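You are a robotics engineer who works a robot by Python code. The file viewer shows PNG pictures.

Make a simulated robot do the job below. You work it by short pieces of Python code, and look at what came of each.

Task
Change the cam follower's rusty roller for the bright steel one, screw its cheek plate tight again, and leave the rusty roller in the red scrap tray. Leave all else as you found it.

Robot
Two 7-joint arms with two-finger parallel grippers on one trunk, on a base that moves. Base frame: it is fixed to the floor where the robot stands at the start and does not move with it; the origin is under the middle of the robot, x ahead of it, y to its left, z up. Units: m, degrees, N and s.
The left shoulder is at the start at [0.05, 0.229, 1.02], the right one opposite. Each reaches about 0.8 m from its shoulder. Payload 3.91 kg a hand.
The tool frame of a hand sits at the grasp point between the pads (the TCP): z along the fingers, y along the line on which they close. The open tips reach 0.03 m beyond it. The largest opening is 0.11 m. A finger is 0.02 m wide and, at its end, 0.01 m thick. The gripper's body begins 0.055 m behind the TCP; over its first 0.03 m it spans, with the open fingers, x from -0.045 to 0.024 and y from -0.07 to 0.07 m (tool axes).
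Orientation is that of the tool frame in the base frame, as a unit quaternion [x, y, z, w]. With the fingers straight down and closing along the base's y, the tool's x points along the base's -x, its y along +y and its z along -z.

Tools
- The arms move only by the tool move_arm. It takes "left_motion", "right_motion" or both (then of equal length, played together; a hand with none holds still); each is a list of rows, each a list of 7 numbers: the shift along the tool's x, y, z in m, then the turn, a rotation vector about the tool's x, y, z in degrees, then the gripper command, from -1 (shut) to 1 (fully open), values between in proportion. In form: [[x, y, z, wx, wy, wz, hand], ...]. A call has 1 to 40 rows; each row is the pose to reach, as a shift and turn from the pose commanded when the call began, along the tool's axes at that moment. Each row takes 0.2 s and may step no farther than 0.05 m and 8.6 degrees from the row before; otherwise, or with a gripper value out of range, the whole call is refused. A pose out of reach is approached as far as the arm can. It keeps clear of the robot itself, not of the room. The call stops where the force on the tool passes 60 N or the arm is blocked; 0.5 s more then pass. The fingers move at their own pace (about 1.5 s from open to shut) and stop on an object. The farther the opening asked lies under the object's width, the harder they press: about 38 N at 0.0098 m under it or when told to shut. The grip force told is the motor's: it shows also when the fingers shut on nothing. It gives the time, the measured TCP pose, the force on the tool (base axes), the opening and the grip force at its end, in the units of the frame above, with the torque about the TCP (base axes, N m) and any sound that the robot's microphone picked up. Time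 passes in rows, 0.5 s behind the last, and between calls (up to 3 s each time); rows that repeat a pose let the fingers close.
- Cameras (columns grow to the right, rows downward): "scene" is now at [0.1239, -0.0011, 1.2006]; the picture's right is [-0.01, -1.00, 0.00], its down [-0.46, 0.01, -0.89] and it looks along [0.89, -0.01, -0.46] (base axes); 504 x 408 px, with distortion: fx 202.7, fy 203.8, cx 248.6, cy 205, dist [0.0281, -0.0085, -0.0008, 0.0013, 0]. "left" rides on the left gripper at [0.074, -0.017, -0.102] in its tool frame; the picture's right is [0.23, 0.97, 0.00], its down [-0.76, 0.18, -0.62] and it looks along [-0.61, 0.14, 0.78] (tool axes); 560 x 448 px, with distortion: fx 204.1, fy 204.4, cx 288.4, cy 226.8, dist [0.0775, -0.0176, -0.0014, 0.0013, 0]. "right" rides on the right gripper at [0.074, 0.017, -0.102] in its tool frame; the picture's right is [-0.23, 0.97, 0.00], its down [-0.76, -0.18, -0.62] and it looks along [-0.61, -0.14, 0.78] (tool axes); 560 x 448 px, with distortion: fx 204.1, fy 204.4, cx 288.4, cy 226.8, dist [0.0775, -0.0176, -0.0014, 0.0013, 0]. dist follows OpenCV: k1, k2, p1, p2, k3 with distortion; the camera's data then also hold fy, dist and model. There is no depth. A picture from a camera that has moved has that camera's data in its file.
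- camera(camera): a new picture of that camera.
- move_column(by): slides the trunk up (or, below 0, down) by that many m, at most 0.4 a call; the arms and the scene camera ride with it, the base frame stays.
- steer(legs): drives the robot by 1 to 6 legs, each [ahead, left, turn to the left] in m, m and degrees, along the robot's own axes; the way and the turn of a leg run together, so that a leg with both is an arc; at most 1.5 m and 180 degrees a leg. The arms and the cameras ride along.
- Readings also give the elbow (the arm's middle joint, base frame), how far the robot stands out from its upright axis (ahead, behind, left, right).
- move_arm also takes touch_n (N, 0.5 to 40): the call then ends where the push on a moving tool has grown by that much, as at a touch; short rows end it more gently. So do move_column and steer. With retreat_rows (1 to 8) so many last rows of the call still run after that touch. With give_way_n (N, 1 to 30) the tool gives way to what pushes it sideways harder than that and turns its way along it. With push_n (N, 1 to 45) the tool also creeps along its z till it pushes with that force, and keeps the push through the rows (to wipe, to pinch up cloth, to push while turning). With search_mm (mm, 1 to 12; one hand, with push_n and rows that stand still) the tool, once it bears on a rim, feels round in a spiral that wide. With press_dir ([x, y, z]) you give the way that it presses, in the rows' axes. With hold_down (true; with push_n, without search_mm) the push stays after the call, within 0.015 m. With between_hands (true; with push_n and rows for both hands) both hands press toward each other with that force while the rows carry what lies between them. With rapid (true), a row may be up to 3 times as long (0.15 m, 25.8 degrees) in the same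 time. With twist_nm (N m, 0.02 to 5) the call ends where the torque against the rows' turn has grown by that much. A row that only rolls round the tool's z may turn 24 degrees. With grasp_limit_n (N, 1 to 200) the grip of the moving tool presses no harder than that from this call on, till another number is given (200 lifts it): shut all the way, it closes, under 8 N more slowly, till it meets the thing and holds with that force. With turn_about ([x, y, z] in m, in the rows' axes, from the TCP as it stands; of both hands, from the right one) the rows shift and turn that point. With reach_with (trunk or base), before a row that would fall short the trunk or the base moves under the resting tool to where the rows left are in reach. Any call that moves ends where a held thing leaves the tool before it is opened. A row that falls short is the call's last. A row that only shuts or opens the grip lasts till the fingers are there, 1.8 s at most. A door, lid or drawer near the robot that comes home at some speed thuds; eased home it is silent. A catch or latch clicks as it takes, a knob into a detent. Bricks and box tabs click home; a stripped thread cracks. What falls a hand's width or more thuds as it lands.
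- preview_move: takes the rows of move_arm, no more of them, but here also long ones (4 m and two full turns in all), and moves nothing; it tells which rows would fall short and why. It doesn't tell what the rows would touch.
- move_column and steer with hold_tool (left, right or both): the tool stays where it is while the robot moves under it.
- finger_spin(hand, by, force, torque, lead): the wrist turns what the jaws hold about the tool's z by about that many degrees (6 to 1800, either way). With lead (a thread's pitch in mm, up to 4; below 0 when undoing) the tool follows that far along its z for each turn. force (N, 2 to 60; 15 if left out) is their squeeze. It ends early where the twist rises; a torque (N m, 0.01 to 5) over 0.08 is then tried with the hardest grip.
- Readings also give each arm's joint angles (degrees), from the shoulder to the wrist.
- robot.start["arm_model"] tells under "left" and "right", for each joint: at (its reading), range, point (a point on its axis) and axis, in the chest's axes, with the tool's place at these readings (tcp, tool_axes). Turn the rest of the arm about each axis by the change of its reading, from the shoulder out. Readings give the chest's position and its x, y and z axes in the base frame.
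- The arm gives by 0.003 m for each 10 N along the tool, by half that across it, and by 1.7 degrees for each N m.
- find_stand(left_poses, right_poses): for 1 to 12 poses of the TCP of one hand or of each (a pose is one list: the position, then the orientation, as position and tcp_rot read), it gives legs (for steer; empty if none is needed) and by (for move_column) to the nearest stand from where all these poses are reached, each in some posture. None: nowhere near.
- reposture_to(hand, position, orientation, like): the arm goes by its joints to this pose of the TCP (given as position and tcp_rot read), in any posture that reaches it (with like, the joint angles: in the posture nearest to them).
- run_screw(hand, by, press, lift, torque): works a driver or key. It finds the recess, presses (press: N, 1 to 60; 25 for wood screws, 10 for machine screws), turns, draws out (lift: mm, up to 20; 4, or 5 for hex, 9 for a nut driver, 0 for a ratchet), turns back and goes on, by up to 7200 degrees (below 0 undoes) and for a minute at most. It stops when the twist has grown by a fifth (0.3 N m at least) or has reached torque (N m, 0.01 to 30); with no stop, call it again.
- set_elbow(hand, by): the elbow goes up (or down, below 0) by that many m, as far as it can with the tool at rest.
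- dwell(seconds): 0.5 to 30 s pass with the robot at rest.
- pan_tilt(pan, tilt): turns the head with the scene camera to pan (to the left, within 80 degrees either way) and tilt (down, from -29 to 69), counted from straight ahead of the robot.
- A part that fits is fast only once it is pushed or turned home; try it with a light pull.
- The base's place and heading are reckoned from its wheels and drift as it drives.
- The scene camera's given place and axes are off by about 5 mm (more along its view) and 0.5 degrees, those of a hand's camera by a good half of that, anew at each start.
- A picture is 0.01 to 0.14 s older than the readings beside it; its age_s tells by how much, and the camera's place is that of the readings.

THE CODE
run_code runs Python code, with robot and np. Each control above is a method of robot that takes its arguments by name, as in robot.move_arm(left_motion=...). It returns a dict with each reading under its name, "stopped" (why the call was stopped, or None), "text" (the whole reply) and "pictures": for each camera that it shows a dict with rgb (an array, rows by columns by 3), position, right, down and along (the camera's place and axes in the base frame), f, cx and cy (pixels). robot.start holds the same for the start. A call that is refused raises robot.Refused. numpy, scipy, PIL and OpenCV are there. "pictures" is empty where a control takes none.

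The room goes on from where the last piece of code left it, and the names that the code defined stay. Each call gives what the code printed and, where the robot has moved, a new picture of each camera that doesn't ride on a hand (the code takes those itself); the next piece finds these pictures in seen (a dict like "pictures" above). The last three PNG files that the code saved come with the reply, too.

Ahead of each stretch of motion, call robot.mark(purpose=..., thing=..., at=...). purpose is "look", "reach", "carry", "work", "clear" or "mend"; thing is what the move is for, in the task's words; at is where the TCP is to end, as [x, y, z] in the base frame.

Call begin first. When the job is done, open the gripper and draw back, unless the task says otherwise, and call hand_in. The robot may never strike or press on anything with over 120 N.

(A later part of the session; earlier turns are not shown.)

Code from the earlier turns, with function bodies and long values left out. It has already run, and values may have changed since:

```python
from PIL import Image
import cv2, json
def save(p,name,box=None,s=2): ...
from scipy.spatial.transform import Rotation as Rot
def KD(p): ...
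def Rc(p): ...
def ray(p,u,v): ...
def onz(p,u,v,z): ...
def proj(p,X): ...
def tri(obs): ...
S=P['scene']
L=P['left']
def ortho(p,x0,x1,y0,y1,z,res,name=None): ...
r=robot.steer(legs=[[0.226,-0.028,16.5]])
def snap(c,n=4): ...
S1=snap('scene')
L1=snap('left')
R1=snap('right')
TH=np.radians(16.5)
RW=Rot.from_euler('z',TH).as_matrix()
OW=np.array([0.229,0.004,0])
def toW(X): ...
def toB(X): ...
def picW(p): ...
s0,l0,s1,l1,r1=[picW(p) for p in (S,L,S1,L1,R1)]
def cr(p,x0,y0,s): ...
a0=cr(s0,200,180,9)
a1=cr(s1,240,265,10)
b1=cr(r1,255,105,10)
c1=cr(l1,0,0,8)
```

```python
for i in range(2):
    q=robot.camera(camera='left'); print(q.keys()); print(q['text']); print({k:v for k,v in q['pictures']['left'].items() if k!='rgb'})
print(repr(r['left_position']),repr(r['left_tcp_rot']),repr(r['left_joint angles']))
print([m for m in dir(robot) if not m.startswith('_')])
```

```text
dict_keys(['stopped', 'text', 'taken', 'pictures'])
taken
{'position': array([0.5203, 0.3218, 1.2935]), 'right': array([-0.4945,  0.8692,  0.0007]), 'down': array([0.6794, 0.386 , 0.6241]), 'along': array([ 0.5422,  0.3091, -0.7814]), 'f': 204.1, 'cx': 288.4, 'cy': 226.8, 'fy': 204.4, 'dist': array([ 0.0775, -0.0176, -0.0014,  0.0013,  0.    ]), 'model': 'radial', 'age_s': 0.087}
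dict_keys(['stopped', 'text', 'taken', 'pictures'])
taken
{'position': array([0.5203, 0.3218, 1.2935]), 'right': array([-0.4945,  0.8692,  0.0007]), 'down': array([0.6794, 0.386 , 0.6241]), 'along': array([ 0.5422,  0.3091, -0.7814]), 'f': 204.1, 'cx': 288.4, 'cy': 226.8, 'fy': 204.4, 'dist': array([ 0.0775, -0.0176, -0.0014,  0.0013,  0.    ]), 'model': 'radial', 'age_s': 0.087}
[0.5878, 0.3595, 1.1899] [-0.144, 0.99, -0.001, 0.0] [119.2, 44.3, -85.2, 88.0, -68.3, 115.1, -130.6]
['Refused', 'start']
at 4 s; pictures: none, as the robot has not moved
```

```python
from scipy.spatial.transform import Slerp
from scipy.interpolate import PchipInterpolator
AM=robot.start['arm_model']
def fk(h,q):
    m=AM[h];p=np.array(m['tcp']);R=np.array(m['tool_axes']).T
    for i in range(6,-1,-1):
        ax=np.array(m['axis'][i]);ax/=np.linalg.norm(ax);Q=Rot.from_rotvec(ax*np.radians(q[i]-m['at'][i])).as_matrix();o=np.array(m['point'][i])
        p=o+Q@(p-o);R=Q@R
    return p,R
def meas(r,h): return toW(r[h+'_position']),RW.T@Rot.from_quat(r[h+'_tcp_rot']).as_matrix()
def down(hd):
    a=np.radians(hd);x=np.array([np.cos(a),np.sin(a),0]);z=np.array([0,0,-1.]);return np.stack([x,np.cross(z,x),z],1)
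def rx(a): return Rot.from_euler('x',a,degrees=True).as_matrix()
def ry(a): return Rot.from_euler('y',a,degrees=True).as_matrix()
def rz(a): return Rot.from_euler('z',a,degrees=True).as_matrix()
def rv(R): return Rot.from_matrix(R).as_rotvec(degrees=True)
A=lambda *x: np.array(x,float)
cmd={'left':(A(0.4445,0.2393,1.190),down(180)),'right':(A(0.331,-0.1196,1.1865),down(180))}
grip={'left':1.,'right':1.}
G=lambda w: float(np.clip(w/0.055-1,-1,1))
LOG=[];last=r
def path(h,wps,n=None,v=0.035,w=7.0,ease=True):
    ps=[cmd[h][0]]+[np.asarray(a[0],float) for a in wps];Rs=[cmd[h][1]]+[a[1] for a in wps]
    c=[0]
    for i in range(1,len(ps)): c.append(c[-1]+max(np.linalg.norm(ps[i]-ps[i-1])/v,np.linalg.norm(rv(Rs[i-1].T@Rs[i]))/w,1e-3))
    need=int(np.ceil(c[-1]*1.1))+1
    if n is None: return need
    c=np.array(c);t=np.arange(1,n+1)/n
    s=(0.55*t+0.45*(3*t**2-2*t**3)) if ease else t
    s=np.clip(s*c[-1],0,c[-1])
    return list(zip(PchipInterpolator(c,np.array(ps))(s),Slerp(c,Rot.from_matrix(Rs))(s).as_matrix()))
def rows(h,poses,g):
    p0,R0=cmd[h]; g=np.broadcast_to(g,len(poses))
    return [[*map(float,R0.T@(p-p0)),*map(float,rv(R0.T@R)),float(gi)] for (p,R),gi in zip(poses,g)]
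def show(r,hs=('left','right')):
    global last; last=r
    print('t',r['clock'],'stopped:',r['stopped'],'| chest',toW(r['chest position']))
    for h in hs:
        p,R=meas(r,h);pf,_=fk(h,r[h+'_joint angles'])
        print(h,'cmd',cmd[h][0],'meas-cmd mm',((p-cmd[h][0])*1e3).round(1),'rot',rv(R@cmd[h][1].T).round(2),'F',(np.array(r[h+'_wrist_force'])@RW).round(1),'M',(np.array(r[h+'_moment'])@RW).round(2),'w',r[h+'_gripper_width'],r[h+'_gripper_force'],'q',r[h+'_joint angles'])
    std=('clock','left_','right_','trunk tr','robot x','stands','chest','head')
    for l in r['text'].split('\n'):
        if not l.startswith(std): print('  >',l)
def go(left=None,right=None,gl=None,gr=None,n=None,v=0.035,w=7.0,hold=0,preview=False,ease=True,quiet=False,**kw):
    W_={h:x for h,x in (('left',left),('right',right)) if x is not None};gg={'left':gl,'right':gr}
    if n is None: n=max(path(h,x,None,v,w) for h,x in W_.items())
    args={};ends={}
    for h,x in W_.items():
        ps=path(h,x,n,v,w,ease);ps+= [ps[-1]]*hold;ends[h]=ps[-1]
        args[h+'_motion']=rows(h,ps,grip[h] if gg[h] is None else gg[h])
    if preview:
        print(n,robot.preview_move(**args)['text']);return
    r=robot.move_arm(**args,**kw)
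    for h in W_:
        if gg[h] is not None: grip[h]=float(np.ravel(gg[h])[-1])
        cmd[h]=ends[h]
        if r['stopped'] or 'push_n' in kw or 'give_way_n' in kw:
            print('  (cmd of',h,'is uncertain; planned end',ends[h][0],')'); cmd[h]=meas(r,h)
    LOG.append((dict(cmd),r))
    if not quiet: show(r,list(W_))
    return r
DL=down(-90)
RH=rx(45)@down(180)
mv=dict(left=[(A(0.40,0.06,1.04),down(-125)),(A(0.364,-0.055,0.94),DL)],right=[(A(0.40,-0.26,1.12),rx(20)@down(180)),(A(0.43,-0.27,1.0),RH)],gl=G(0.04),gr=G(0.05))
go(**mv,preview=True)
```

```text
16 every row is in reach
at 4 s; pictures: scene
```

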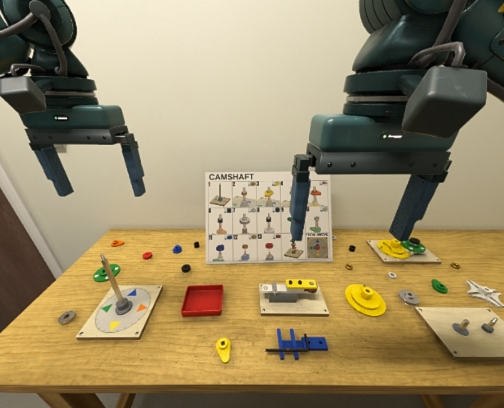

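```python
def mark(purpose,thing,at): robot.mark(purpose=purpose,thing=thing,at=[float(x) for x in toB(at)])
mark('reach','hex key',A(0.364,-0.055,0.87))
mv['right']=[(A(0.39,-0.24,1.13),rx(22)@down(180)),(A(0.42,-0.26,1.03),RH)]
go(**mv)
PICS={}
def shot(c,name,n=4):
    p=picW(snap(c,n)); 
    if c!='scene': p['cmd']=cmd[c]; p['meas']=meas(last,c)
    p['cam']=c; PICS[name]=p; return p
l2=shot('left','l2');r2=shot('right','r2')
save(l2,'a.png');save(r2,'b.png')
```

```text
t 7.6 stopped: None | chest [ 0.0002 -0.0004  1.1296]
left cmd [ 0.364 -0.055  0.94 ] meas-cmd mm [-1.3  1.1 -1.1] rot [ 0.25  0.05 -0.08] F [ 0.1 -0.2  0.1] M [ 0.02 -0.01 -0.02] w 0.0398 0.0 q [110.4, 3.1, -110.1, 100.1, -71.8, 69.2, -0.2]
right cmd [ 0.42 -0.26  1.03] meas-cmd mm [-2.1  0.7 -0.2] rot [ 0.    0.02 -0.32] F [-0.1  0.1 -0.1] M [-0.01 -0.01  0.  ] w 0.0504 0.1 q [83.5, 74.7, -75.9, 104.5, -50.3, 75.6, -152.5]
  > left joints allow a turn about the tool's z of: [170.0, -200.0]
  > right joints allow a turn about the tool's z of: [330.0, -20.0]
at 8 s; pictures: scene, a.png, b.png
```

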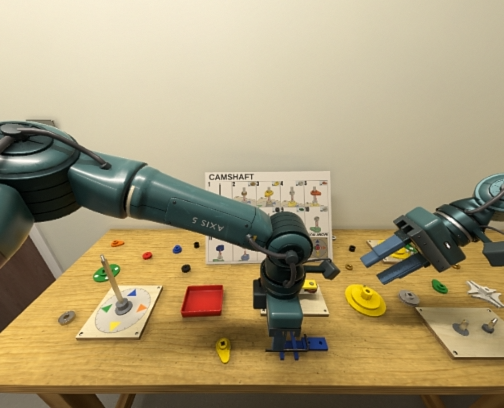

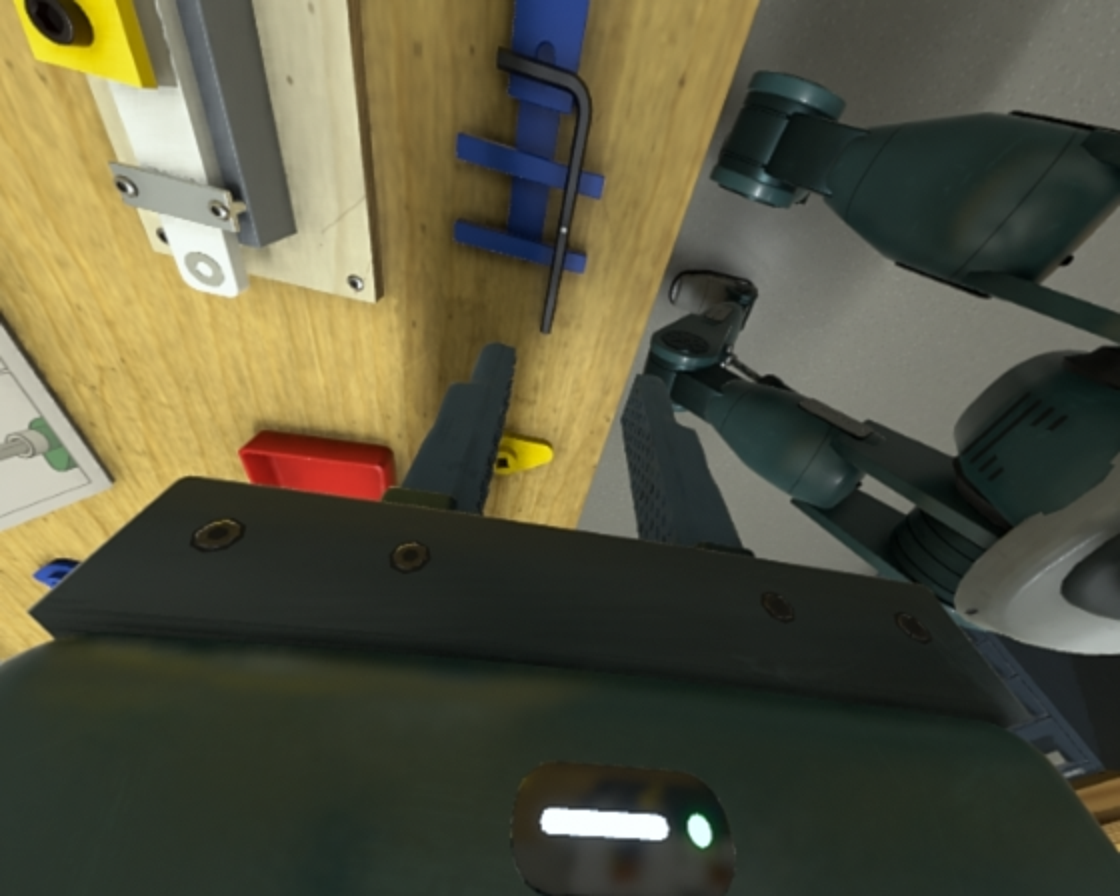

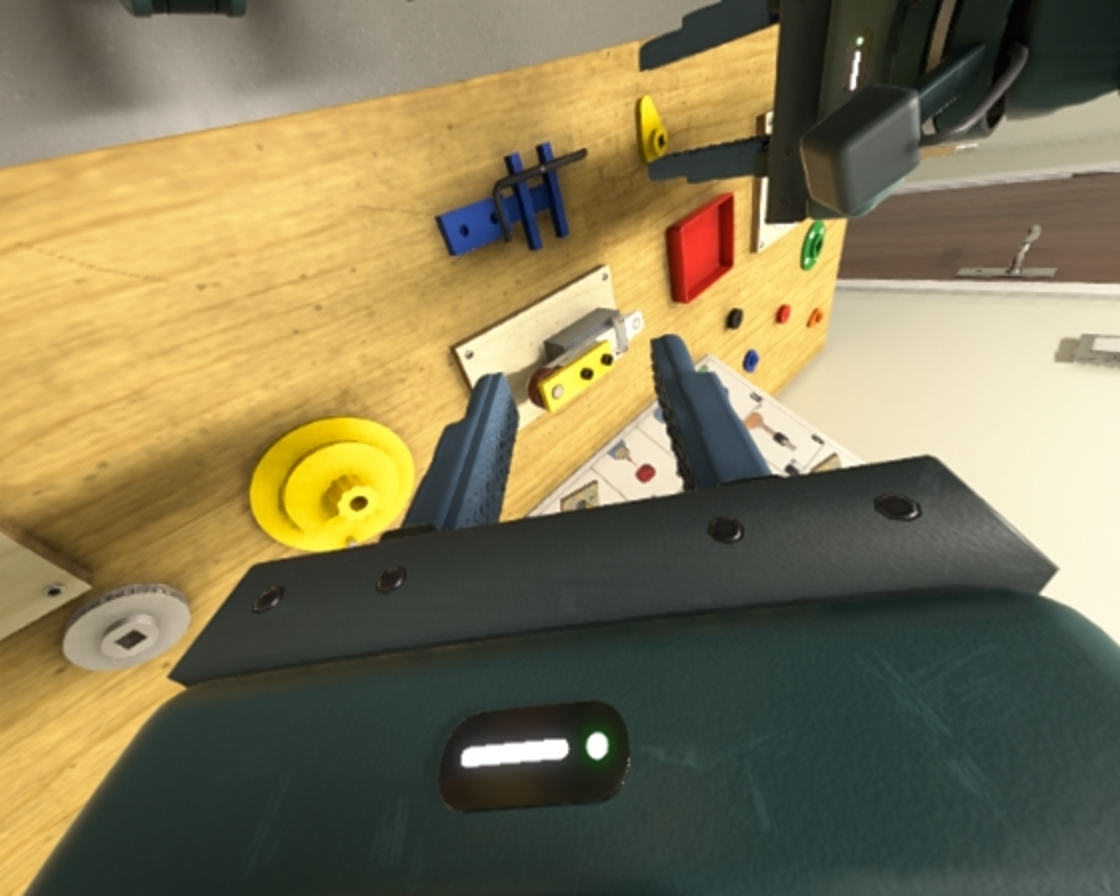

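```python
save(l2,'a.png',(200,0,340,200),6)
save(l2,'b.png',(0,0,200,160),6)
save(r2,'c.png',(205,55,345,220),7)
```

```text
at 8 s; pictures: a.png, b.png, c.png
```

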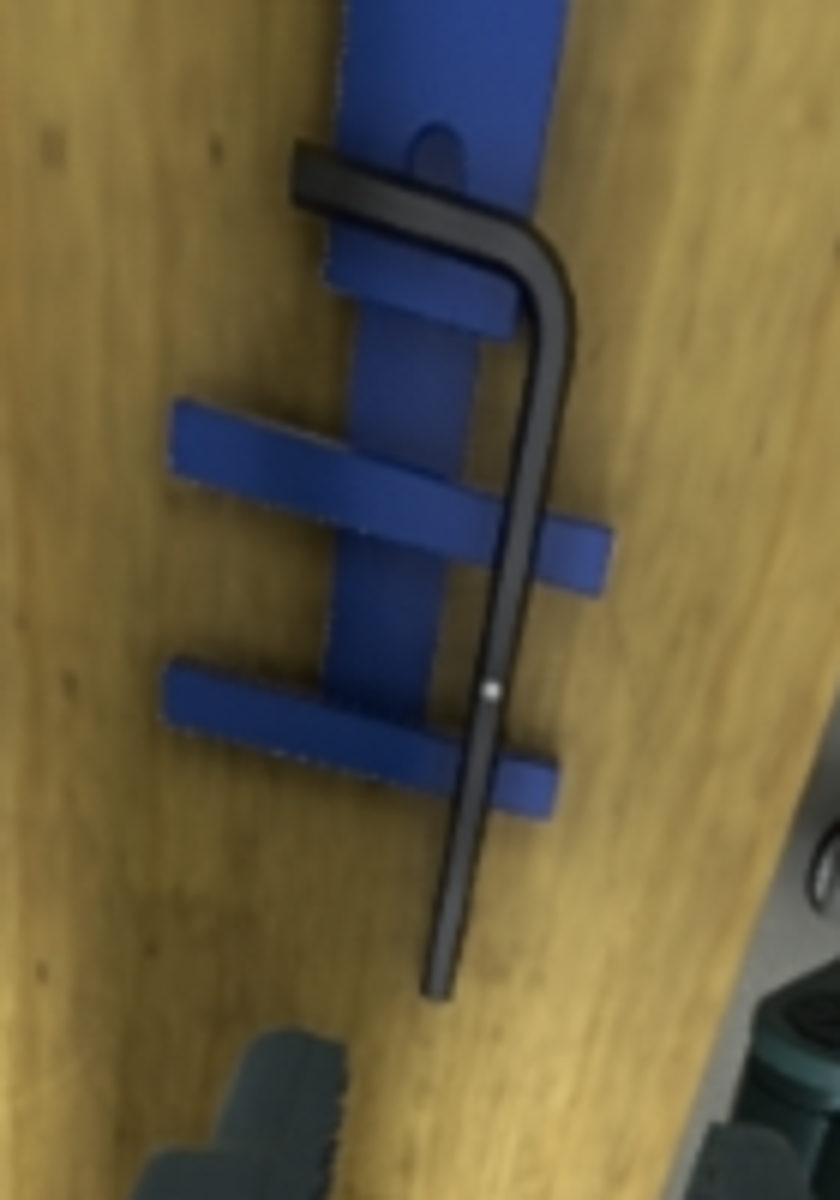

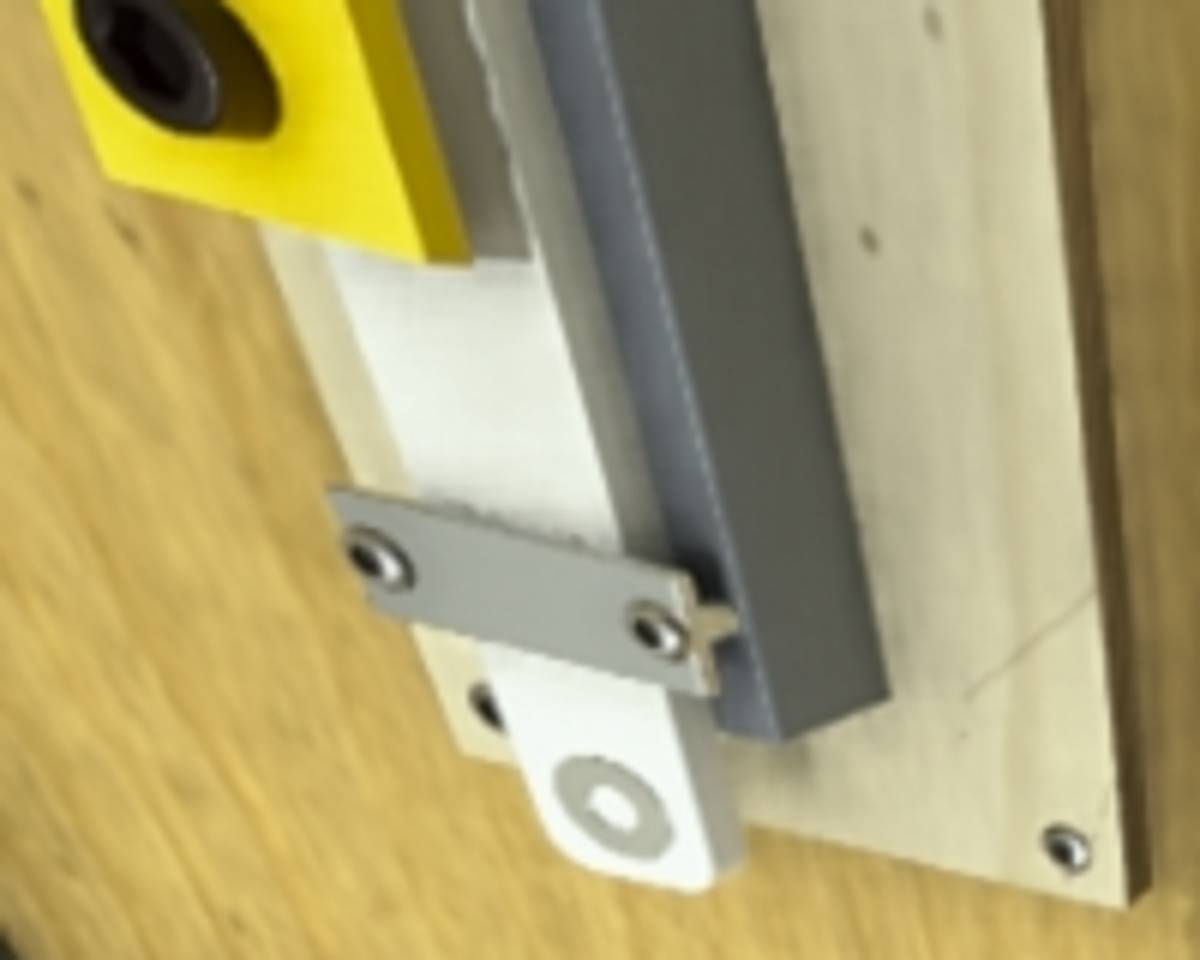

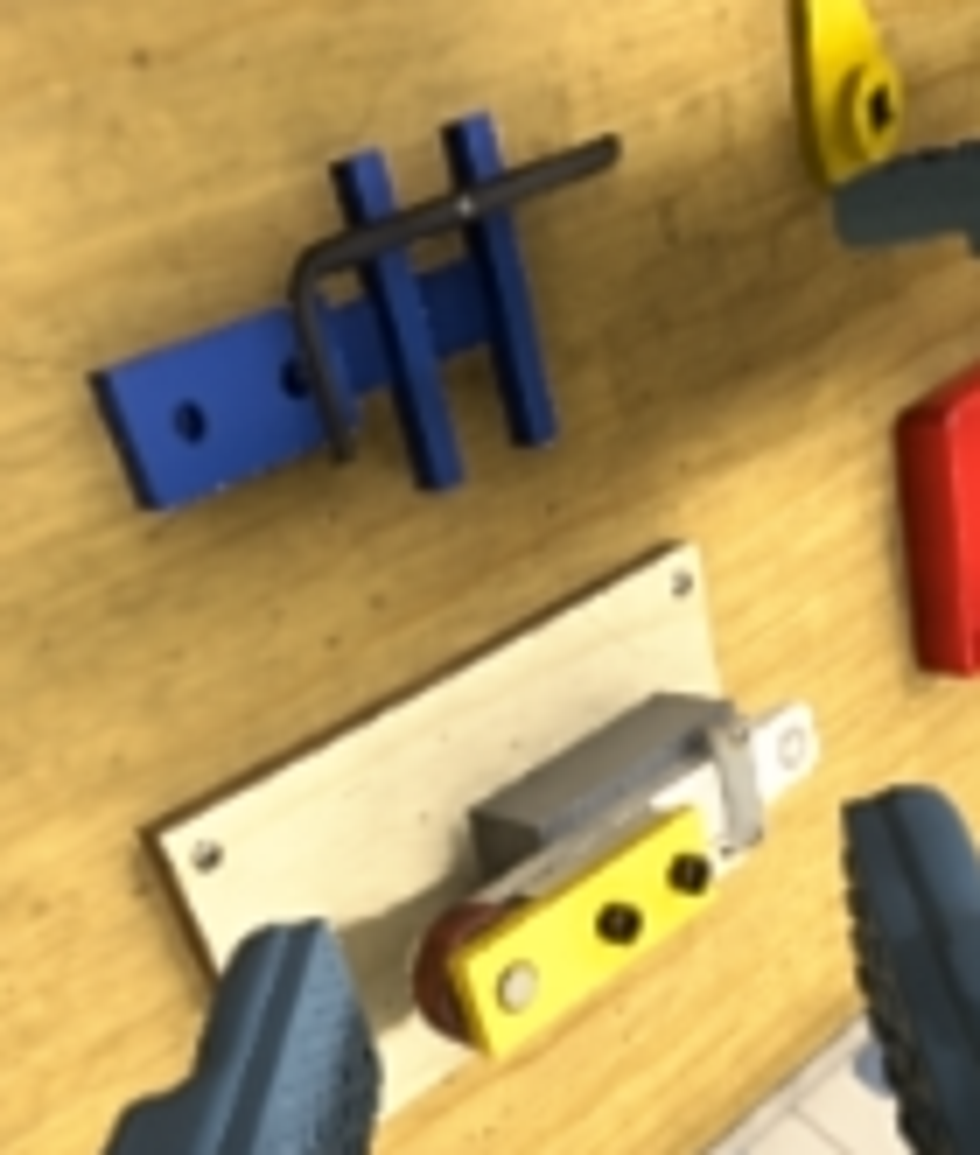

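```python
from scipy.optimize import least_squares
from scipy.sparse import lil_matrix
s1['cam']='scene';l1['cam']='left';r1['cam']='right'
l1['cmd']=(A(0.4445,0.2393,1.190),down(180));r1['cmd']=(A(0.331,-0.1196,1.1865),down(180))
l1['meas']=meas(r,'left');r1['meas']=meas(r,'right')
PICS.update(s1=s1,l1=l1,r1=r1)
for n in ['l1','l2','r1','r2']:
    p=PICS[n]
    for k in ['cmd','meas']:
        t,R=p[k];print(n,k,R.T@(p['position']-t),rv(R.T@Rc(p)))
def crn(n,x0,y0,s): return lambda u,v:(n,x0+(u+.5)/s-.5,y0+(v+.5)/s-.5)
a1=crn('s1',240,265,10);b1=crn('r1',255,105,10);c1=crn('l1',0,0,8);d1=crn('l2',200,0,6);d2=crn('l2',0,0,6);e1=crn('r2',205,55,7)
MAN=dict(
 longend=[a1(260,852),b1(785,150),d1(436,998),e1(618,148)],
 dot=[a1(481,846),d1(491,689),e1(465,205)],
 shortend=[a1(650,688),b1(368,428),c1(370,50),d1(292,175),e1(343,460)],
 hole2=[a1(807,773),b1(213,381),e1(188,423)],
 sc1=[a1(506,167),b1(550,920),c1(464,730),d2(143,45),e1(695,877)],
 sc2=[a1(602,167),b1(446,940),c1(314,690),e1(624,926)],
 pin=[a1(715,183),b1(316,950),c1(150,638),e1(517,985)],
 bFL=[a1(237,452),b1(806,588),c1(997,590),d2(1066,848),e1(681,582)],
 bFR=[a1(850,455),b1(155,730),c1(127,346),e1(206,854)],
 piv=[a1(254,229),b1(818,815),c1(910,808),d2(613,807),e1(791,747)],
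 )
for n,o in MAN.items(): print(n,*tri([(PICS[a],u,v) for a,u,v in o]))
ims=[ortho(PICS[n],0.30,0.62,-0.30,0.16,0.832,0.0007) for n in ['l1','r1','l2','r2']]
Image.fromarray(np.vstack([np.hstack(ims[:2]),np.hstack(ims[2:])])).save('a.png')
```

```text
l1 cmd [ 0.0749 -0.0173 -0.1035] [-32.5886 -25.8056  73.7642]
l1 meas [ 0.0755 -0.0171 -0.1035] [-32.6863 -25.766   73.8425]
l2 cmd [ 0.0736 -0.0152 -0.1013] [-32.7639 -25.9033  73.8153]
l2 meas [ 0.0742 -0.0165 -0.1027] [-32.5708 -25.696   73.7857]
r1 cmd [ 0.0727  0.0165 -0.1025] [-27.2753 -34.4624  98.7504]
r1 meas [ 0.0726  0.0165 -0.1035] [-27.2635 -34.4795  98.7995]
r2 cmd [ 0.0746  0.0181 -0.1019] [-27.5196 -34.5531  99.0154]
r2 meas [ 0.0722  0.0175 -0.1029] [-27.3809 -34.3214  98.8208]
longend [ 0.3705 -0.0395  0.8352] [0.0006, 0.0039, 0.0062, 0.0033]
dot [ 0.3715 -0.0877  0.8382] [0.0014, 0.0055, 0.0044]
shortend [ 0.402  -0.1324  0.8394] [0.0015, 0.0055, 0.0022, 0.0074, 0.0027]
hole2 [ 0.3837 -0.1608  0.8358] [0.0019, 0.0024, 0.0009]
sc1 [ 0.4948 -0.1126  0.8983] [0.0015, 0.0059, 0.0026, 0.006, 0.0035]
sc2 [ 0.4935 -0.1356  0.8975] [0.0024, 0.0047, 0.0042, 0.0025]
pin [ 0.4924 -0.1647  0.8932] [0.0021, 0.005, 0.0047, 0.0023]
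bFL [ 0.4588 -0.0439  0.8396] [0.0023, 0.0056, 0.0019, 0.0072, 0.0034]
bFR [ 0.4556 -0.1951  0.8413] [0.0012, 0.0044, 0.0046, 0.0018]
piv [ 0.4954 -0.0502  0.8754] [0.0026, 0.0054, 0.0021, 0.0064, 0.0035]
at 8 s; pictures: a.png
```

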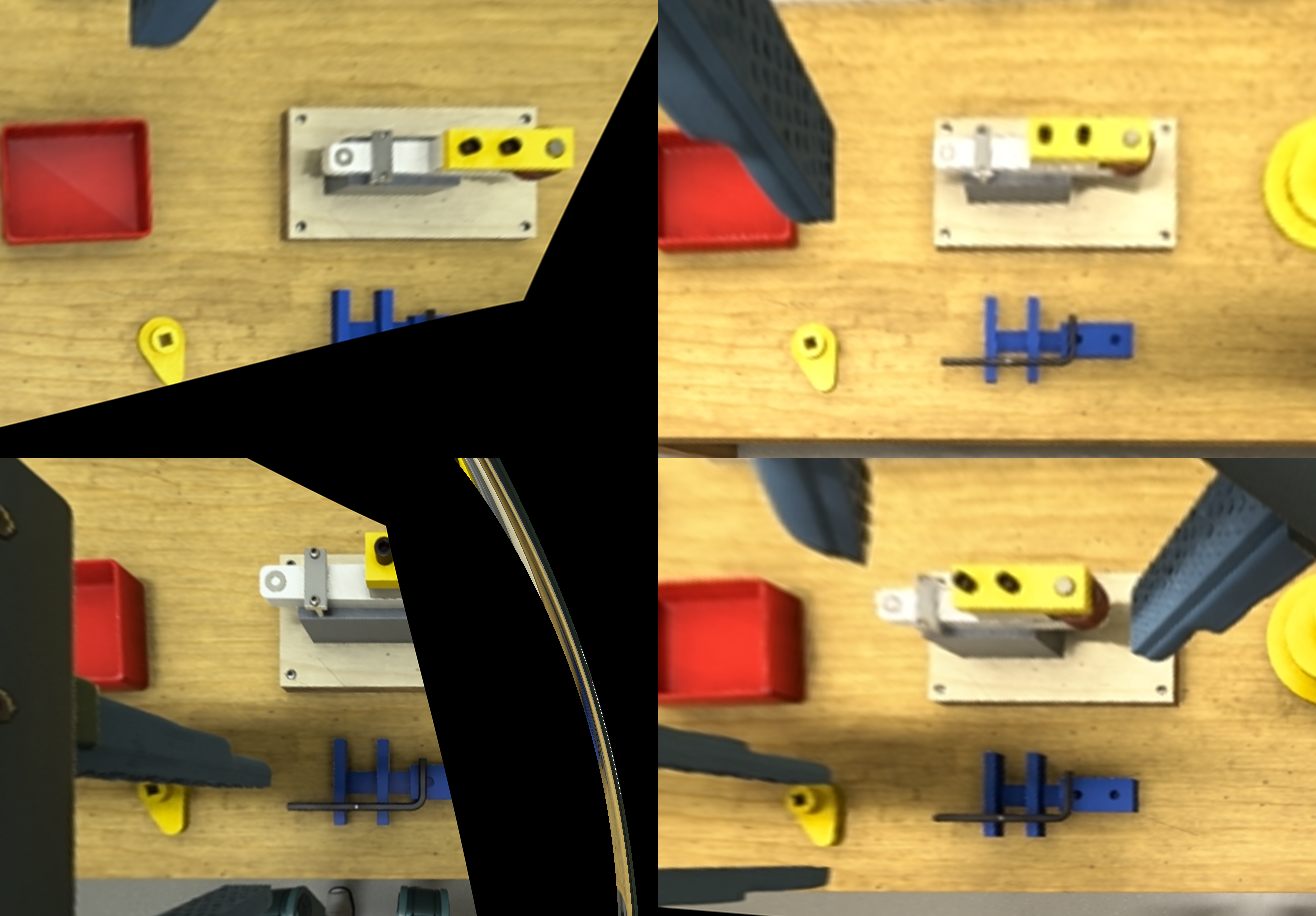

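```python
def tiles(items,name,half=14,s=10,cols=4,gam=1.0):
    out=[]
    for p,u,v in items:
        u=int(u);v=int(v)
        im=Image.fromarray((255*(p['rgb']/255.)**gam).astype(np.uint8)).crop((u-half,v-half,u+half,v+half)).resize((2*half*s,)*2,Image.BICUBIC)
        im=np.array(im);im[0]=255;im[:,0]=255;out.append(im)
    while len(out)%cols: out.append(out[0]*0)
    Image.fromarray(np.vstack([np.hstack(out[i:i+cols]) for i in range(0,len(out),cols)])).save(name)
    def back(X,Y):
        T=2*half*s;i=int(Y//T)*cols+int(X//T);p,u,v=items[i]
        return int(u)-half+(X%T+.5)/s-.5,int(v)-half+(Y%T+.5)/s-.5
    return back
bk=tiles([(l1,195,172),(l1,364,208),(l2,250,182),(l2,320,198),(r1,212,206),(r1,378,170),(r2,250,198),(r2,332,180)],'a.png',half=22,s=7,gam=0.6)
bk2=tiles([(l1,109,267),(l1,205,278),(l1,389,303),(l1,456,313),(r1,134,299),(r1,195,290),(r1,363,265),(r1,449,254)],'b.png',half=18,s=8,gam=0.6)
```

```text
at 8 s; pictures: a.png, b.png
```

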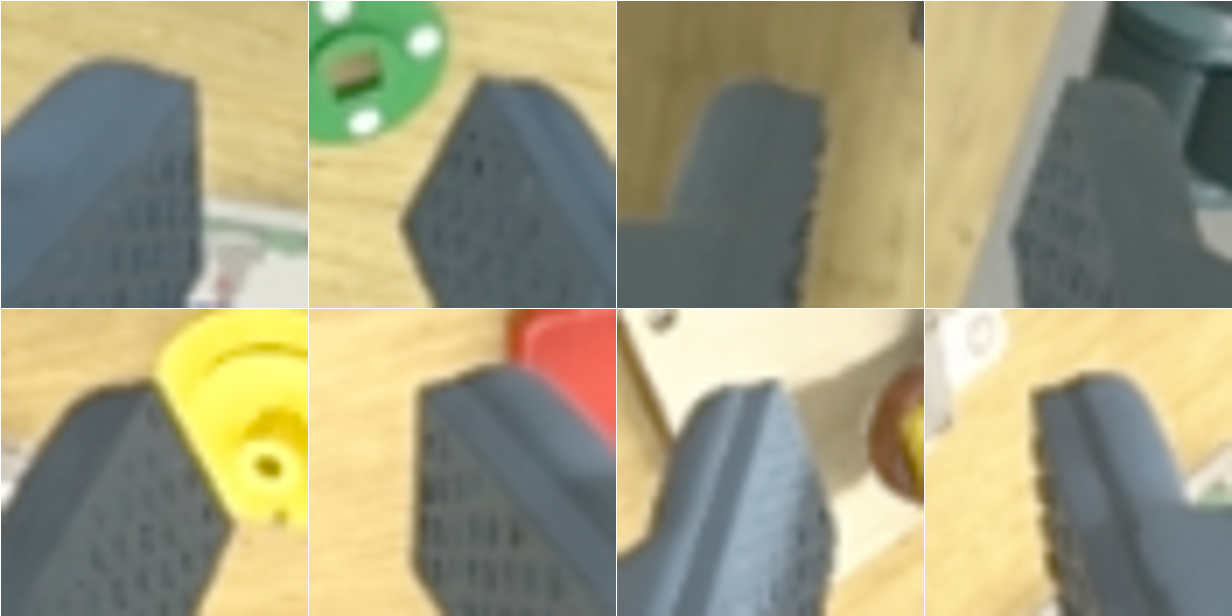

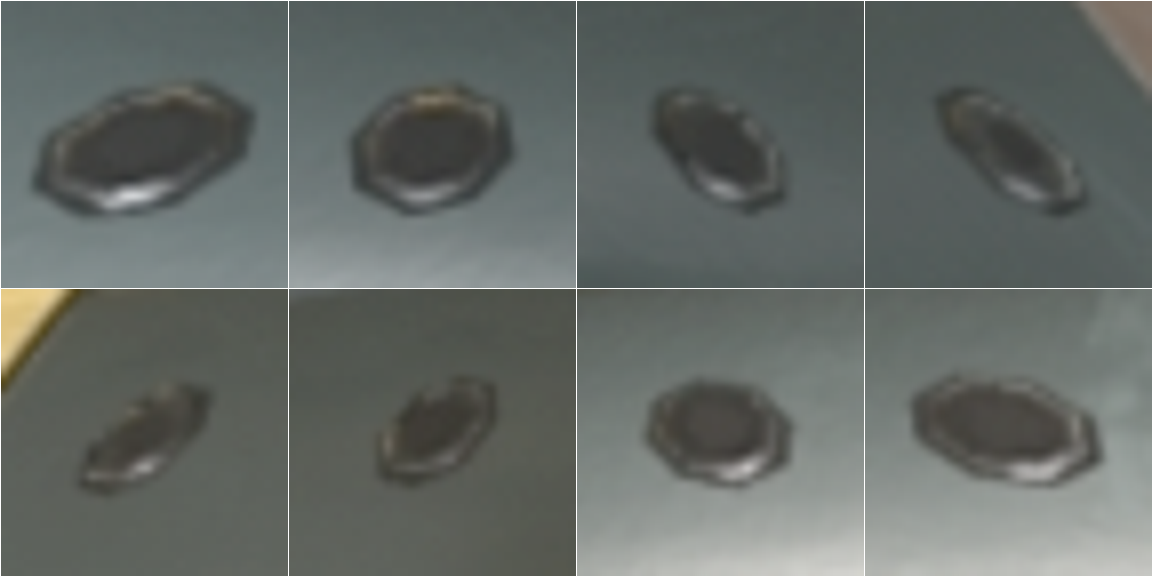

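```python
FING=[('left',.11,+1,-1,bk(194,81)),('left',.11,-1,-1,bk(203,268)),('left',.11,+1,+1,bk(481,77)),('left',.11,-1,+1,bk(400,225)),
('left',.04,+1,-1,bk(824,97)),('left',.04,+1,+1,bk(1068,77)),('left',.04,-1,+1,bk(1010,238)),
('right',.11,+1,-1,bk(153,379)),('right',.11,-1,-1,bk(235,523)),('right',.11,+1,+1,bk(418,387)),('right',.11,-1,+1,bk(412,569)),
('right',.05,+1,-1,bk(778,381)),('right',.05,-1,-1,bk(837,535)),('right',.05,+1,+1,bk(1031,390))]
BODY=[('left',0,-1,bk2(144,148)),('left',1,-1,bk2(433,148)),('left',1,1,bk2(719,150)),('left',0,1,bk2(1011,151)),
('right',0,-1,bk2(145,437)),('right',1,-1,bk2(437,431)),('right',1,1,bk2(718,432)),('right',0,1,bk2(1007,430))]
def nomR(h):
    s=1 if h=='left' else -1
    M=np.array([[.2273*s,.9738,0],[-.7615,.1776*s,-.6234],[-.607,.1419*s,.782]]).T;U,_,Vt=np.linalg.svd(M);return U@Vt
NOM={'left':(A(.074,-.017,-.102),nomR('left')),'right':(A(.074,.017,-.102),nomR('right'))}
def toolpose(p):
    t,R=NOM[p['cam']];Rp=Rc(p)@R.T;tp=p['position']-Rp@t
    c=[(tp,Rp),p['meas']]+([p['cmd']] if p.get('cmd') is not None else [])
    return np.mean([x[0] for x in c],0),Rot.from_matrix([x[1] for x in c]).mean().as_matrix()
def validmask(p,x0,x1,y0,y1,z,res):
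    xs=np.arange(x1,x0,-res);ys=np.arange(y1,y0,-res);X,Y=np.meshgrid(xs,ys,indexing='ij')
    pts=np.stack([X.ravel(),Y.ravel(),np.full(X.size,z)],1);C=(pts-p['position'])@Rc(p);uv=proj(p,pts);H,Wd=p['rgb'].shape[:2]
    return ((C[:,2]>0)&(np.hypot(C[:,0],C[:,1])<1.75*C[:,2])&(uv[:,0]>2)&(uv[:,0]<Wd-3)&(uv[:,1]>2)&(uv[:,1]<H-3)).reshape(X.shape)
def tablefeat(pics,zt,box=(0.33,0.66,-0.45,0.52),res=0.001,hw=16,sr=12,thr=0.62):
    O={}
    for n,p in pics.items():
        im=ortho(p,*box,zt,res);hsv=cv2.cvtColor(im,cv2.COLOR_RGB2HSV)
        m=validmask(p,*box,zt,res)&(hsv[...,0]>15)&(hsv[...,0]<29)&(hsv[...,1]>95)&(hsv[...,1]<190)&(hsv[...,2]>70)
        g=np.log(im[...,:2].mean(2).astype(np.float32)+5);g=cv2.GaussianBlur(g,(0,0),1.1)-cv2.GaussianBlur(g,(0,0),sigmaX=4,sigmaY=1.6)
        O[n]=(g,cv2.erode(m.astype(np.uint8),np.ones((2*hw+7,)*2,np.uint8)))
    F={};H,Wd=g.shape
    for i in range(hw+sr,H-hw-sr-1,24):
        for j in range(hw+sr,Wd-hw-sr-1,24):
            ns=[n for n in O if O[n][1][i,j]]
            if len(ns)<2: continue
            X=A(box[1]-i*res,box[3]-j*res,zt);ref=min(ns,key=lambda n:(X-pics[n]['position'])@pics[n]['along'])
            T=O[ref][0][i-hw:i+hw+1,j-hw:j+hw+1];obs=[(ref,*proj(pics[ref],X)[0])]
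            for n in ns:
                if n==ref: continue
                C=cv2.matchTemplate(O[n][0][i-hw-sr:i+hw+sr+1,j-hw-sr:j+hw+sr+1],T,cv2.TM_CCOEFF_NORMED);a,b=np.unravel_index(C.argmax(),C.shape)
                if C[a,b]<thr or min(a,b)==0 or max(a,b)==2*sr: continue
                da=.5*(C[a-1,b]-C[a+1,b])/(C[a-1,b]-2*C[a,b]+C[a+1,b]);db=.5*(C[a,b-1]-C[a,b+1])/(C[a,b-1]-2*C[a,b]+C[a,b+1])
                obs.append((n,*proj(pics[n],X-res*A(a+da-sr,b+db-sr,0))[0]))
            if len(obs)>1: F['T%d_%d'%(i,j)]=(X,obs)
    return F
def pcam(p,C):
    x=C[...,0]/C[...,2];y=C[...,1]/C[...,2];k1,k2,p1,p2,_=p['dist'];r2=x*x+y*y;k=1+k1*r2+k2*r2*r2
    return np.stack([p['f']*(x*k+2*p1*x*y+p2*(r2+2*x*x))+p['cx'],p['fy']*(y*k+p1*(r2+2*y*y)+2*p2*x*y)+p['cy']],-1)
E=lambda v:Rot.from_rotvec(v,degrees=True).as_matrix()
def BA(names,MAN,TF,extra=None):
    global MOUNT,PT,CP,ZT,TOOLP
    base={n:(toolpose(PICS[n]) if PICS[n]['cam']!='scene' else (PICS[n]['position'],Rc(PICS[n]))) for n in names}
    MAN={k:[o for o in v if o[0] in names] for k,v in MAN.items()};MAN={k:v for k,v in MAN.items() if len(v)>1}
    mk=list(MAN);tk=list(TF)
    X0=np.array([tri([(PICS[a],u,v) for a,u,v in MAN[k]])[0] for k in mk]+[TF[k][0] for k in tk])
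    ob={n:[] for n in names}
    for i,o in enumerate([MAN[k] for k in mk]+[TF[k][1] for k in tk]):
        for a,u,v in o: ob[a].append((i,u,v))
    ob={n:np.array(o).reshape(-1,3) for n,o in ob.items()}
    o1=20;o2=o1+6*len(names);o3=o2+3*len(mk);N=o3+2*len(tk)
    def unpack(x):
        M={h:(NOM[h][0]+x[6*i:6*i+3]*1e-3,E(x[6*i+3:6*i+6])@NOM[h][1]) for i,h in enumerate(['left','right'])}
        X=X0.copy();X[:len(mk)]+=x[o2:o3].reshape(-1,3)*1e-3;X[len(mk):,:2]+=x[o3:].reshape(-1,2)*1e-3;X[len(mk):,2]=0.83+x[19]*1e-3
        C={};T={}
        for i,n in enumerate(names):
            d=x[o1+6*i:o1+6*i+6];t=base[n][0]+d[:3]*1e-3;R=E(d[3:])@base[n][1];c=PICS[n]['cam'];T[n]=(t,R)
            C[n]=(t,R) if c=='scene' else (t+R@M[c][0],R@M[c][1])
        return M,X,C,T
    def res(x,det=False):
        M,X,C,T=unpack(x);out=[x[:12]/np.tile([3,3,3,.4,.4,.4],2),[x[12]/1.5,x[13]/.3,x[14]/.7,x[15]/2]]
        for i,n in enumerate(names): out.append(x[o1+6*i:o1+6*i+6]/(A(6,6,6,.6,.6,.6) if PICS[n]['cam']=='scene' else A(.6,.6,.6,.12,.12,.12)))
        if extra: out.append(extra(dict(zip(mk,X)),0.83+x[19]*1e-3))
        D={}
        D['fing']=np.array([pcam(l1,(A(sx*(.01+x[12]*1e-3),sy*(w/2+x[13]*1e-3),.03+x[14]*1e-3)-M[h][0])@M[h][1])-uv for h,w,sx,sy,uv in FING])
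        D['body']=np.array([pcam(l1,(A(.024+x[15]*1e-3,sy*((.05,.025)[k]+x[16+k]*1e-3),-.065+x[18]*1e-3)-M[h][0])@M[h][1])-uv for h,k,sy,uv in BODY])
        for n in names: D[n]=pcam(PICS[n],(X[ob[n][:,0].astype(int)]-C[n][0])@C[n][1])-ob[n][:,1:]
        if det: return D
        e=np.concatenate([d.ravel() for d in D.values()])/0.35
        out.append(np.sign(e)*np.sqrt(4*np.log1p(e*e/4)) if rob else e)
        return np.concatenate(out)
    rob=False;s=least_squares(res,np.zeros(N),loss='soft_l1',max_nfev=12);rob=True;s=least_squares(res,s.x,max_nfev=15)
    x=s.x;sd=np.sqrt(np.diag(np.linalg.pinv(s.jac.T@s.jac)))
    MOUNT,X,C,TOOLP=unpack(x);PT=dict(zip(mk,X));ZT=0.83+x[19]*1e-3
    CP={n:dict(PICS[n],position=C[n][0],right=C[n][1][:,0],down=C[n][1][:,1],along=C[n][1][:,2]) for n in names}
    print('mount',x[:12].round(2),'\n sd',sd[:12].round(2),'\ngeom',x[12:20].round(2),sd[12:20].round(2))
    D=res(x,True)
    print({k:(len(d),round(float(np.median(np.abs(d))),2)) for k,d in D.items() if len(d)})
    for i,n in enumerate(names): print(n,x[o1+6*i:o1+6*i+6].round(2))
    for i,k in enumerate(mk): print(k,X[i],sd[o2+3*i:o2+3*i+3].round(1),[round(float(np.linalg.norm(proj(CP[a],X[i])[0]-(u,v))),1) for a,u,v in MAN[k]])
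names=['s1','l1','r1','l2','r2']
TF=tablefeat({n:PICS[n] for n in names},0.829,sr=16);print(len(TF))
BA(names,MAN,TF)
```

```text
162
mount [-5.25  2.56  5.51 -0.29  0.09  0.14 -3.79 -1.87  0.32  0.02 -0.31 -0.13] 
 sd [0.33 0.19 0.69 0.06 0.1  0.07 0.32 0.2  0.69 0.06 0.09 0.07] 
geom [-0.55  0.86 -0.34 -0.99 -4.17  0.13  1.02 -9.46] [0.08 0.15 0.59 0.39 0.36 0.21 0.69 0.78]
{'fing': (14, 0.19), 'body': (8, 0.08), 's1': (155, 0.04), 'l1': (121, 0.03), 'r1': (116, 0.04), 'l2': (25, 0.04), 'r2': (79, 0.03)}
s1 [ 9.45 -1.55 -7.51 -0.16  0.51  0.45]
l1 [-0.45 -0.47 -0.71 -0.06  0.07 -0.07]
r1 [ 0.2   0.34  0.18 -0.01 -0.03 -0.05]
l2 [-0.62 -0.31  0.21  0.07 -0.02 -0.03]
r2 [ 0.   -0.03  0.43 -0.1  -0.01  0.1 ]
longend [ 0.3733 -0.0396  0.8337] [0.5 0.6 1.1] [0.5, 0.1, 0.1, 0.3]
dot [ 0.3732 -0.0864  0.8348] [0.5 0.5 1.1] [0.2, 0.1, 0.0]
shortend [ 0.4059 -0.1308  0.8325] [0.5 0.4 1. ] [0.3, 0.1, 0.6, 0.3, 0.6]
hole2 [ 0.3902 -0.1615  0.8295] [0.6 0.6 1.2] [0.2, 0.1, 0.1]
sc1 [ 0.5006 -0.1108  0.8903] [0.6 0.4 0.8] [0.0, 0.2, 0.1, 0.1, 0.2]
sc2 [ 0.5001 -0.1348  0.8901] [0.6 0.6 0.9] [0.2, 0.1, 0.1, 0.2]
pin [ 0.4993 -0.1642  0.8857] [0.6 0.6 0.9] [0.2, 0.3, 0.2, 0.1]
bFL [ 0.4631 -0.0418  0.8326] [0.5 0.5 0.9] [0.0, 0.0, 0.1, 0.1, 0.2]
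bFR [ 0.4624 -0.1953  0.8326] [0.6 0.6 0.9] [0.3, 0.2, 0.1, 0.1]
piv [ 0.5    -0.0479  0.8684] [0.6 0.5 0.8] [0.1, 0.2, 0.1, 0.1, 0.2]
at 8 s; pictures: none, as the robot has not moved
```

```python
def og(p,x0,x1,y0,y1,z,res=0.0002,step=0.01,gam=0.8):
    im=ortho(p,x0,x1,y0,y1,z,res);im=(255*(im/255.)**gam).astype(np.uint8);im[~validmask(p,x0,x1,y0,y1,z,res)]=0
    for x in np.arange(np.ceil(x0/step)*step,x1,step):
        i=int(round((x1-x)/res));cv2.putText(im,'%d'%round(x*1e3),(0,i+4),0,0.4,(255,0,255),1)
        for y in np.arange(np.ceil(y0/step)*step,y1,step):
            j=int(round((y1-y)/res));cv2.drawMarker(im,(j,i),(255,0,255),0,5)
    for y in np.arange(np.ceil(y0/step)*step,y1,step): cv2.putText(im,'%d'%round(y*1e3),(int((y1-y)/res)-15,10),0,0.35,(255,0,255),1)
    return im
Image.fromarray(np.vstack([og(CP['l2'],0.35,0.43,-0.19,-0.02,0.8328,0.00015),og(CP['r2'],0.35,0.43,-0.19,-0.02,0.830,0.00015)])).save('a.png')
Image.fromarray(np.vstack([og(CP[n],0.475,0.525,-0.2,-0.08,0.884,0.00012) for n in ['l2','l1','r2']])).save('b.png')
```

```text
at 8 s; pictures: a.png, b.png
```

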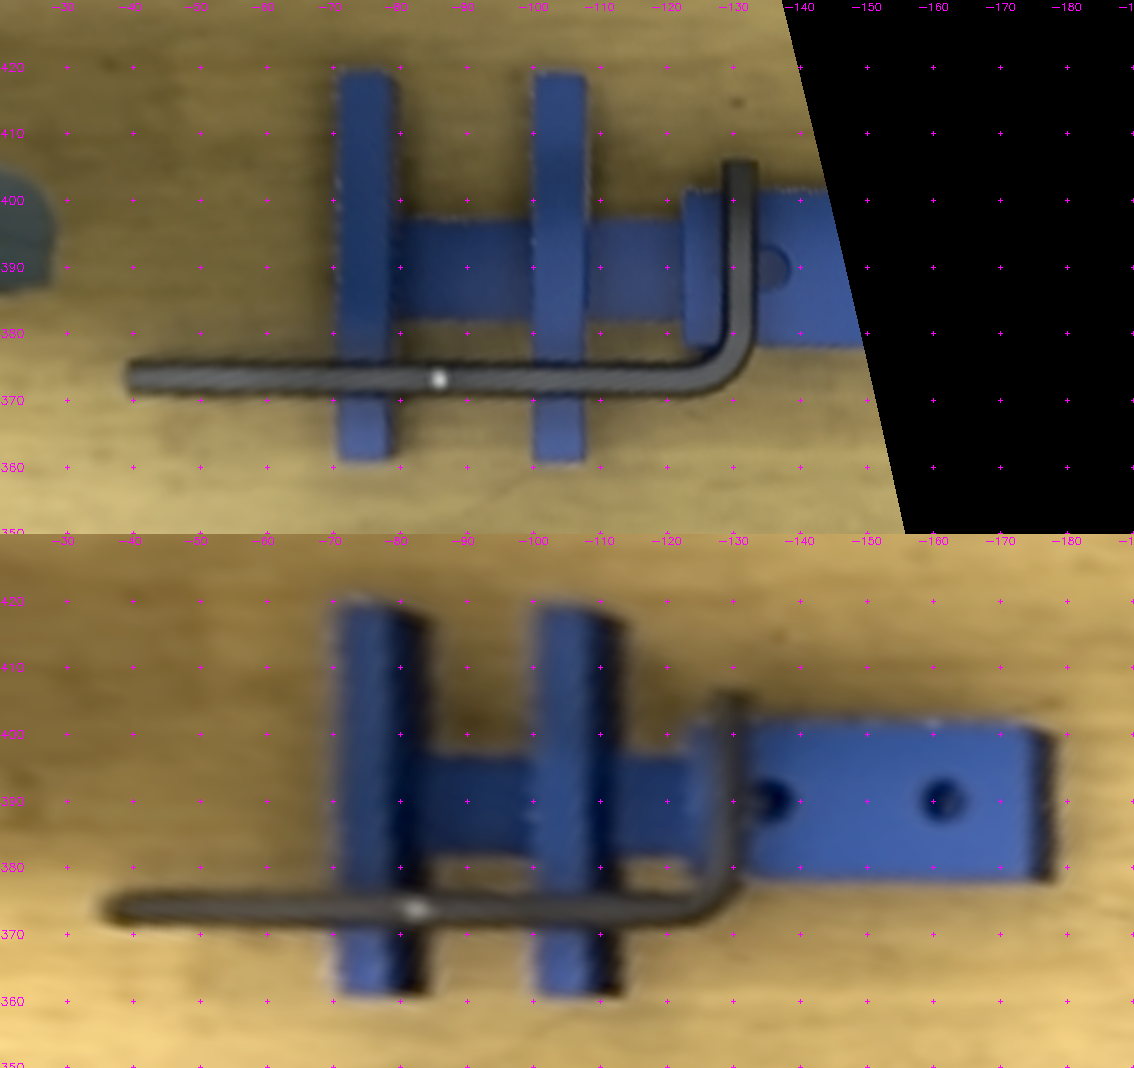

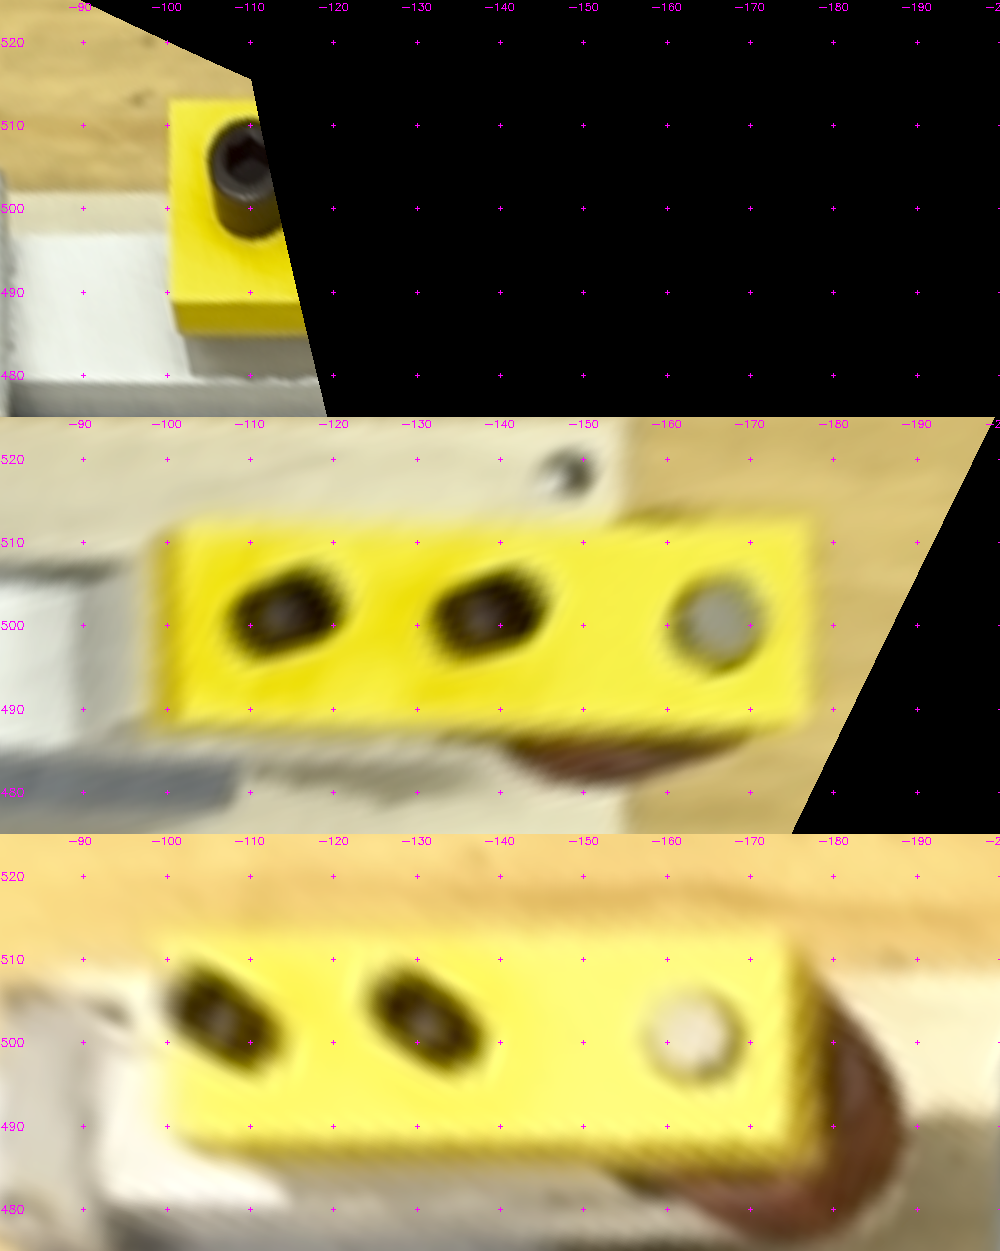

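```python
for n in ['l1','l2','r1','r2']:
    t,R=TOOLP[n];c=PICS[n]['cmd'];print(n,((t-c[0])*1e3).round(2),rv(R@c[1].T).round(2))
go(left=[(A(0.3735,-0.0545,0.885),DL),(A(0.3745,-0.0545,0.855),DL)],gl=G(0.022),n=6)
l3=shot('left','l3')
def calib(p,tp=None):
    t,R=tp if tp is not None else toolpose(p);m=MOUNT[p['cam']];Rr=R@m[1]
    return dict(p,position=t+R@m[0],right=Rr[:,0],down=Rr[:,1],along=Rr[:,2])
def overlay(p,pts,name=None,box=None,s=4,gam=0.8,col=(255,0,255),sz=7):
    box=box or (0,0,p['rgb'].shape[1],p['rgb'].shape[0])
    im=Image.fromarray((255*(p['rgb']/255.)**gam).astype(np.uint8)).crop(box);im=np.array(im.resize((im.width*s,im.height*s),Image.BICUBIC))
    if len(pts):
      for u,v in proj(p,np.array(pts)): cv2.drawMarker(im,(int(round((u-box[0]+.5)*s-.5)),int(round((v-box[1]+.5)*s-.5))),col,0,sz)
    if name: Image.fromarray(im).save(name)
    return im
overlay(calib(l3),[PT['longend'],PT['dot'],PT['shortend'],PT['bFL']],'a.png',(140,0,420,270));
```

```text
l1 [-0.57 -0.67 -0.22] [-0.09  0.06 -0.06]
l2 [-1.7   0.31 -0.28] [ 0.23  0.05 -0.08]
r1 [ 0.5   0.2  -0.04] [-0.02  0.01 -0.02]
r2 [-0.9   0.48  0.62] [-0.05  0.03 -0.08]
t 9.1 stopped: None | chest [ 0.0003 -0.0006  1.1296]
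left cmd [ 0.3745 -0.0545  0.855 ] meas-cmd mm [-0.2 -0.9 -2.3] rot [-0.23  0.12 -0.08] F [-0.4 -0.6  0.1] M [-0.01  0.   -0.01] w 0.0218 0.0 q [101.1, 0.3, -117.2, 95.6, -80.2, 62.1, 0.0]
  > left joints allow a turn about the tool's z of: [170.0, -190.0]
at 9 s; pictures: scene, a.png
```

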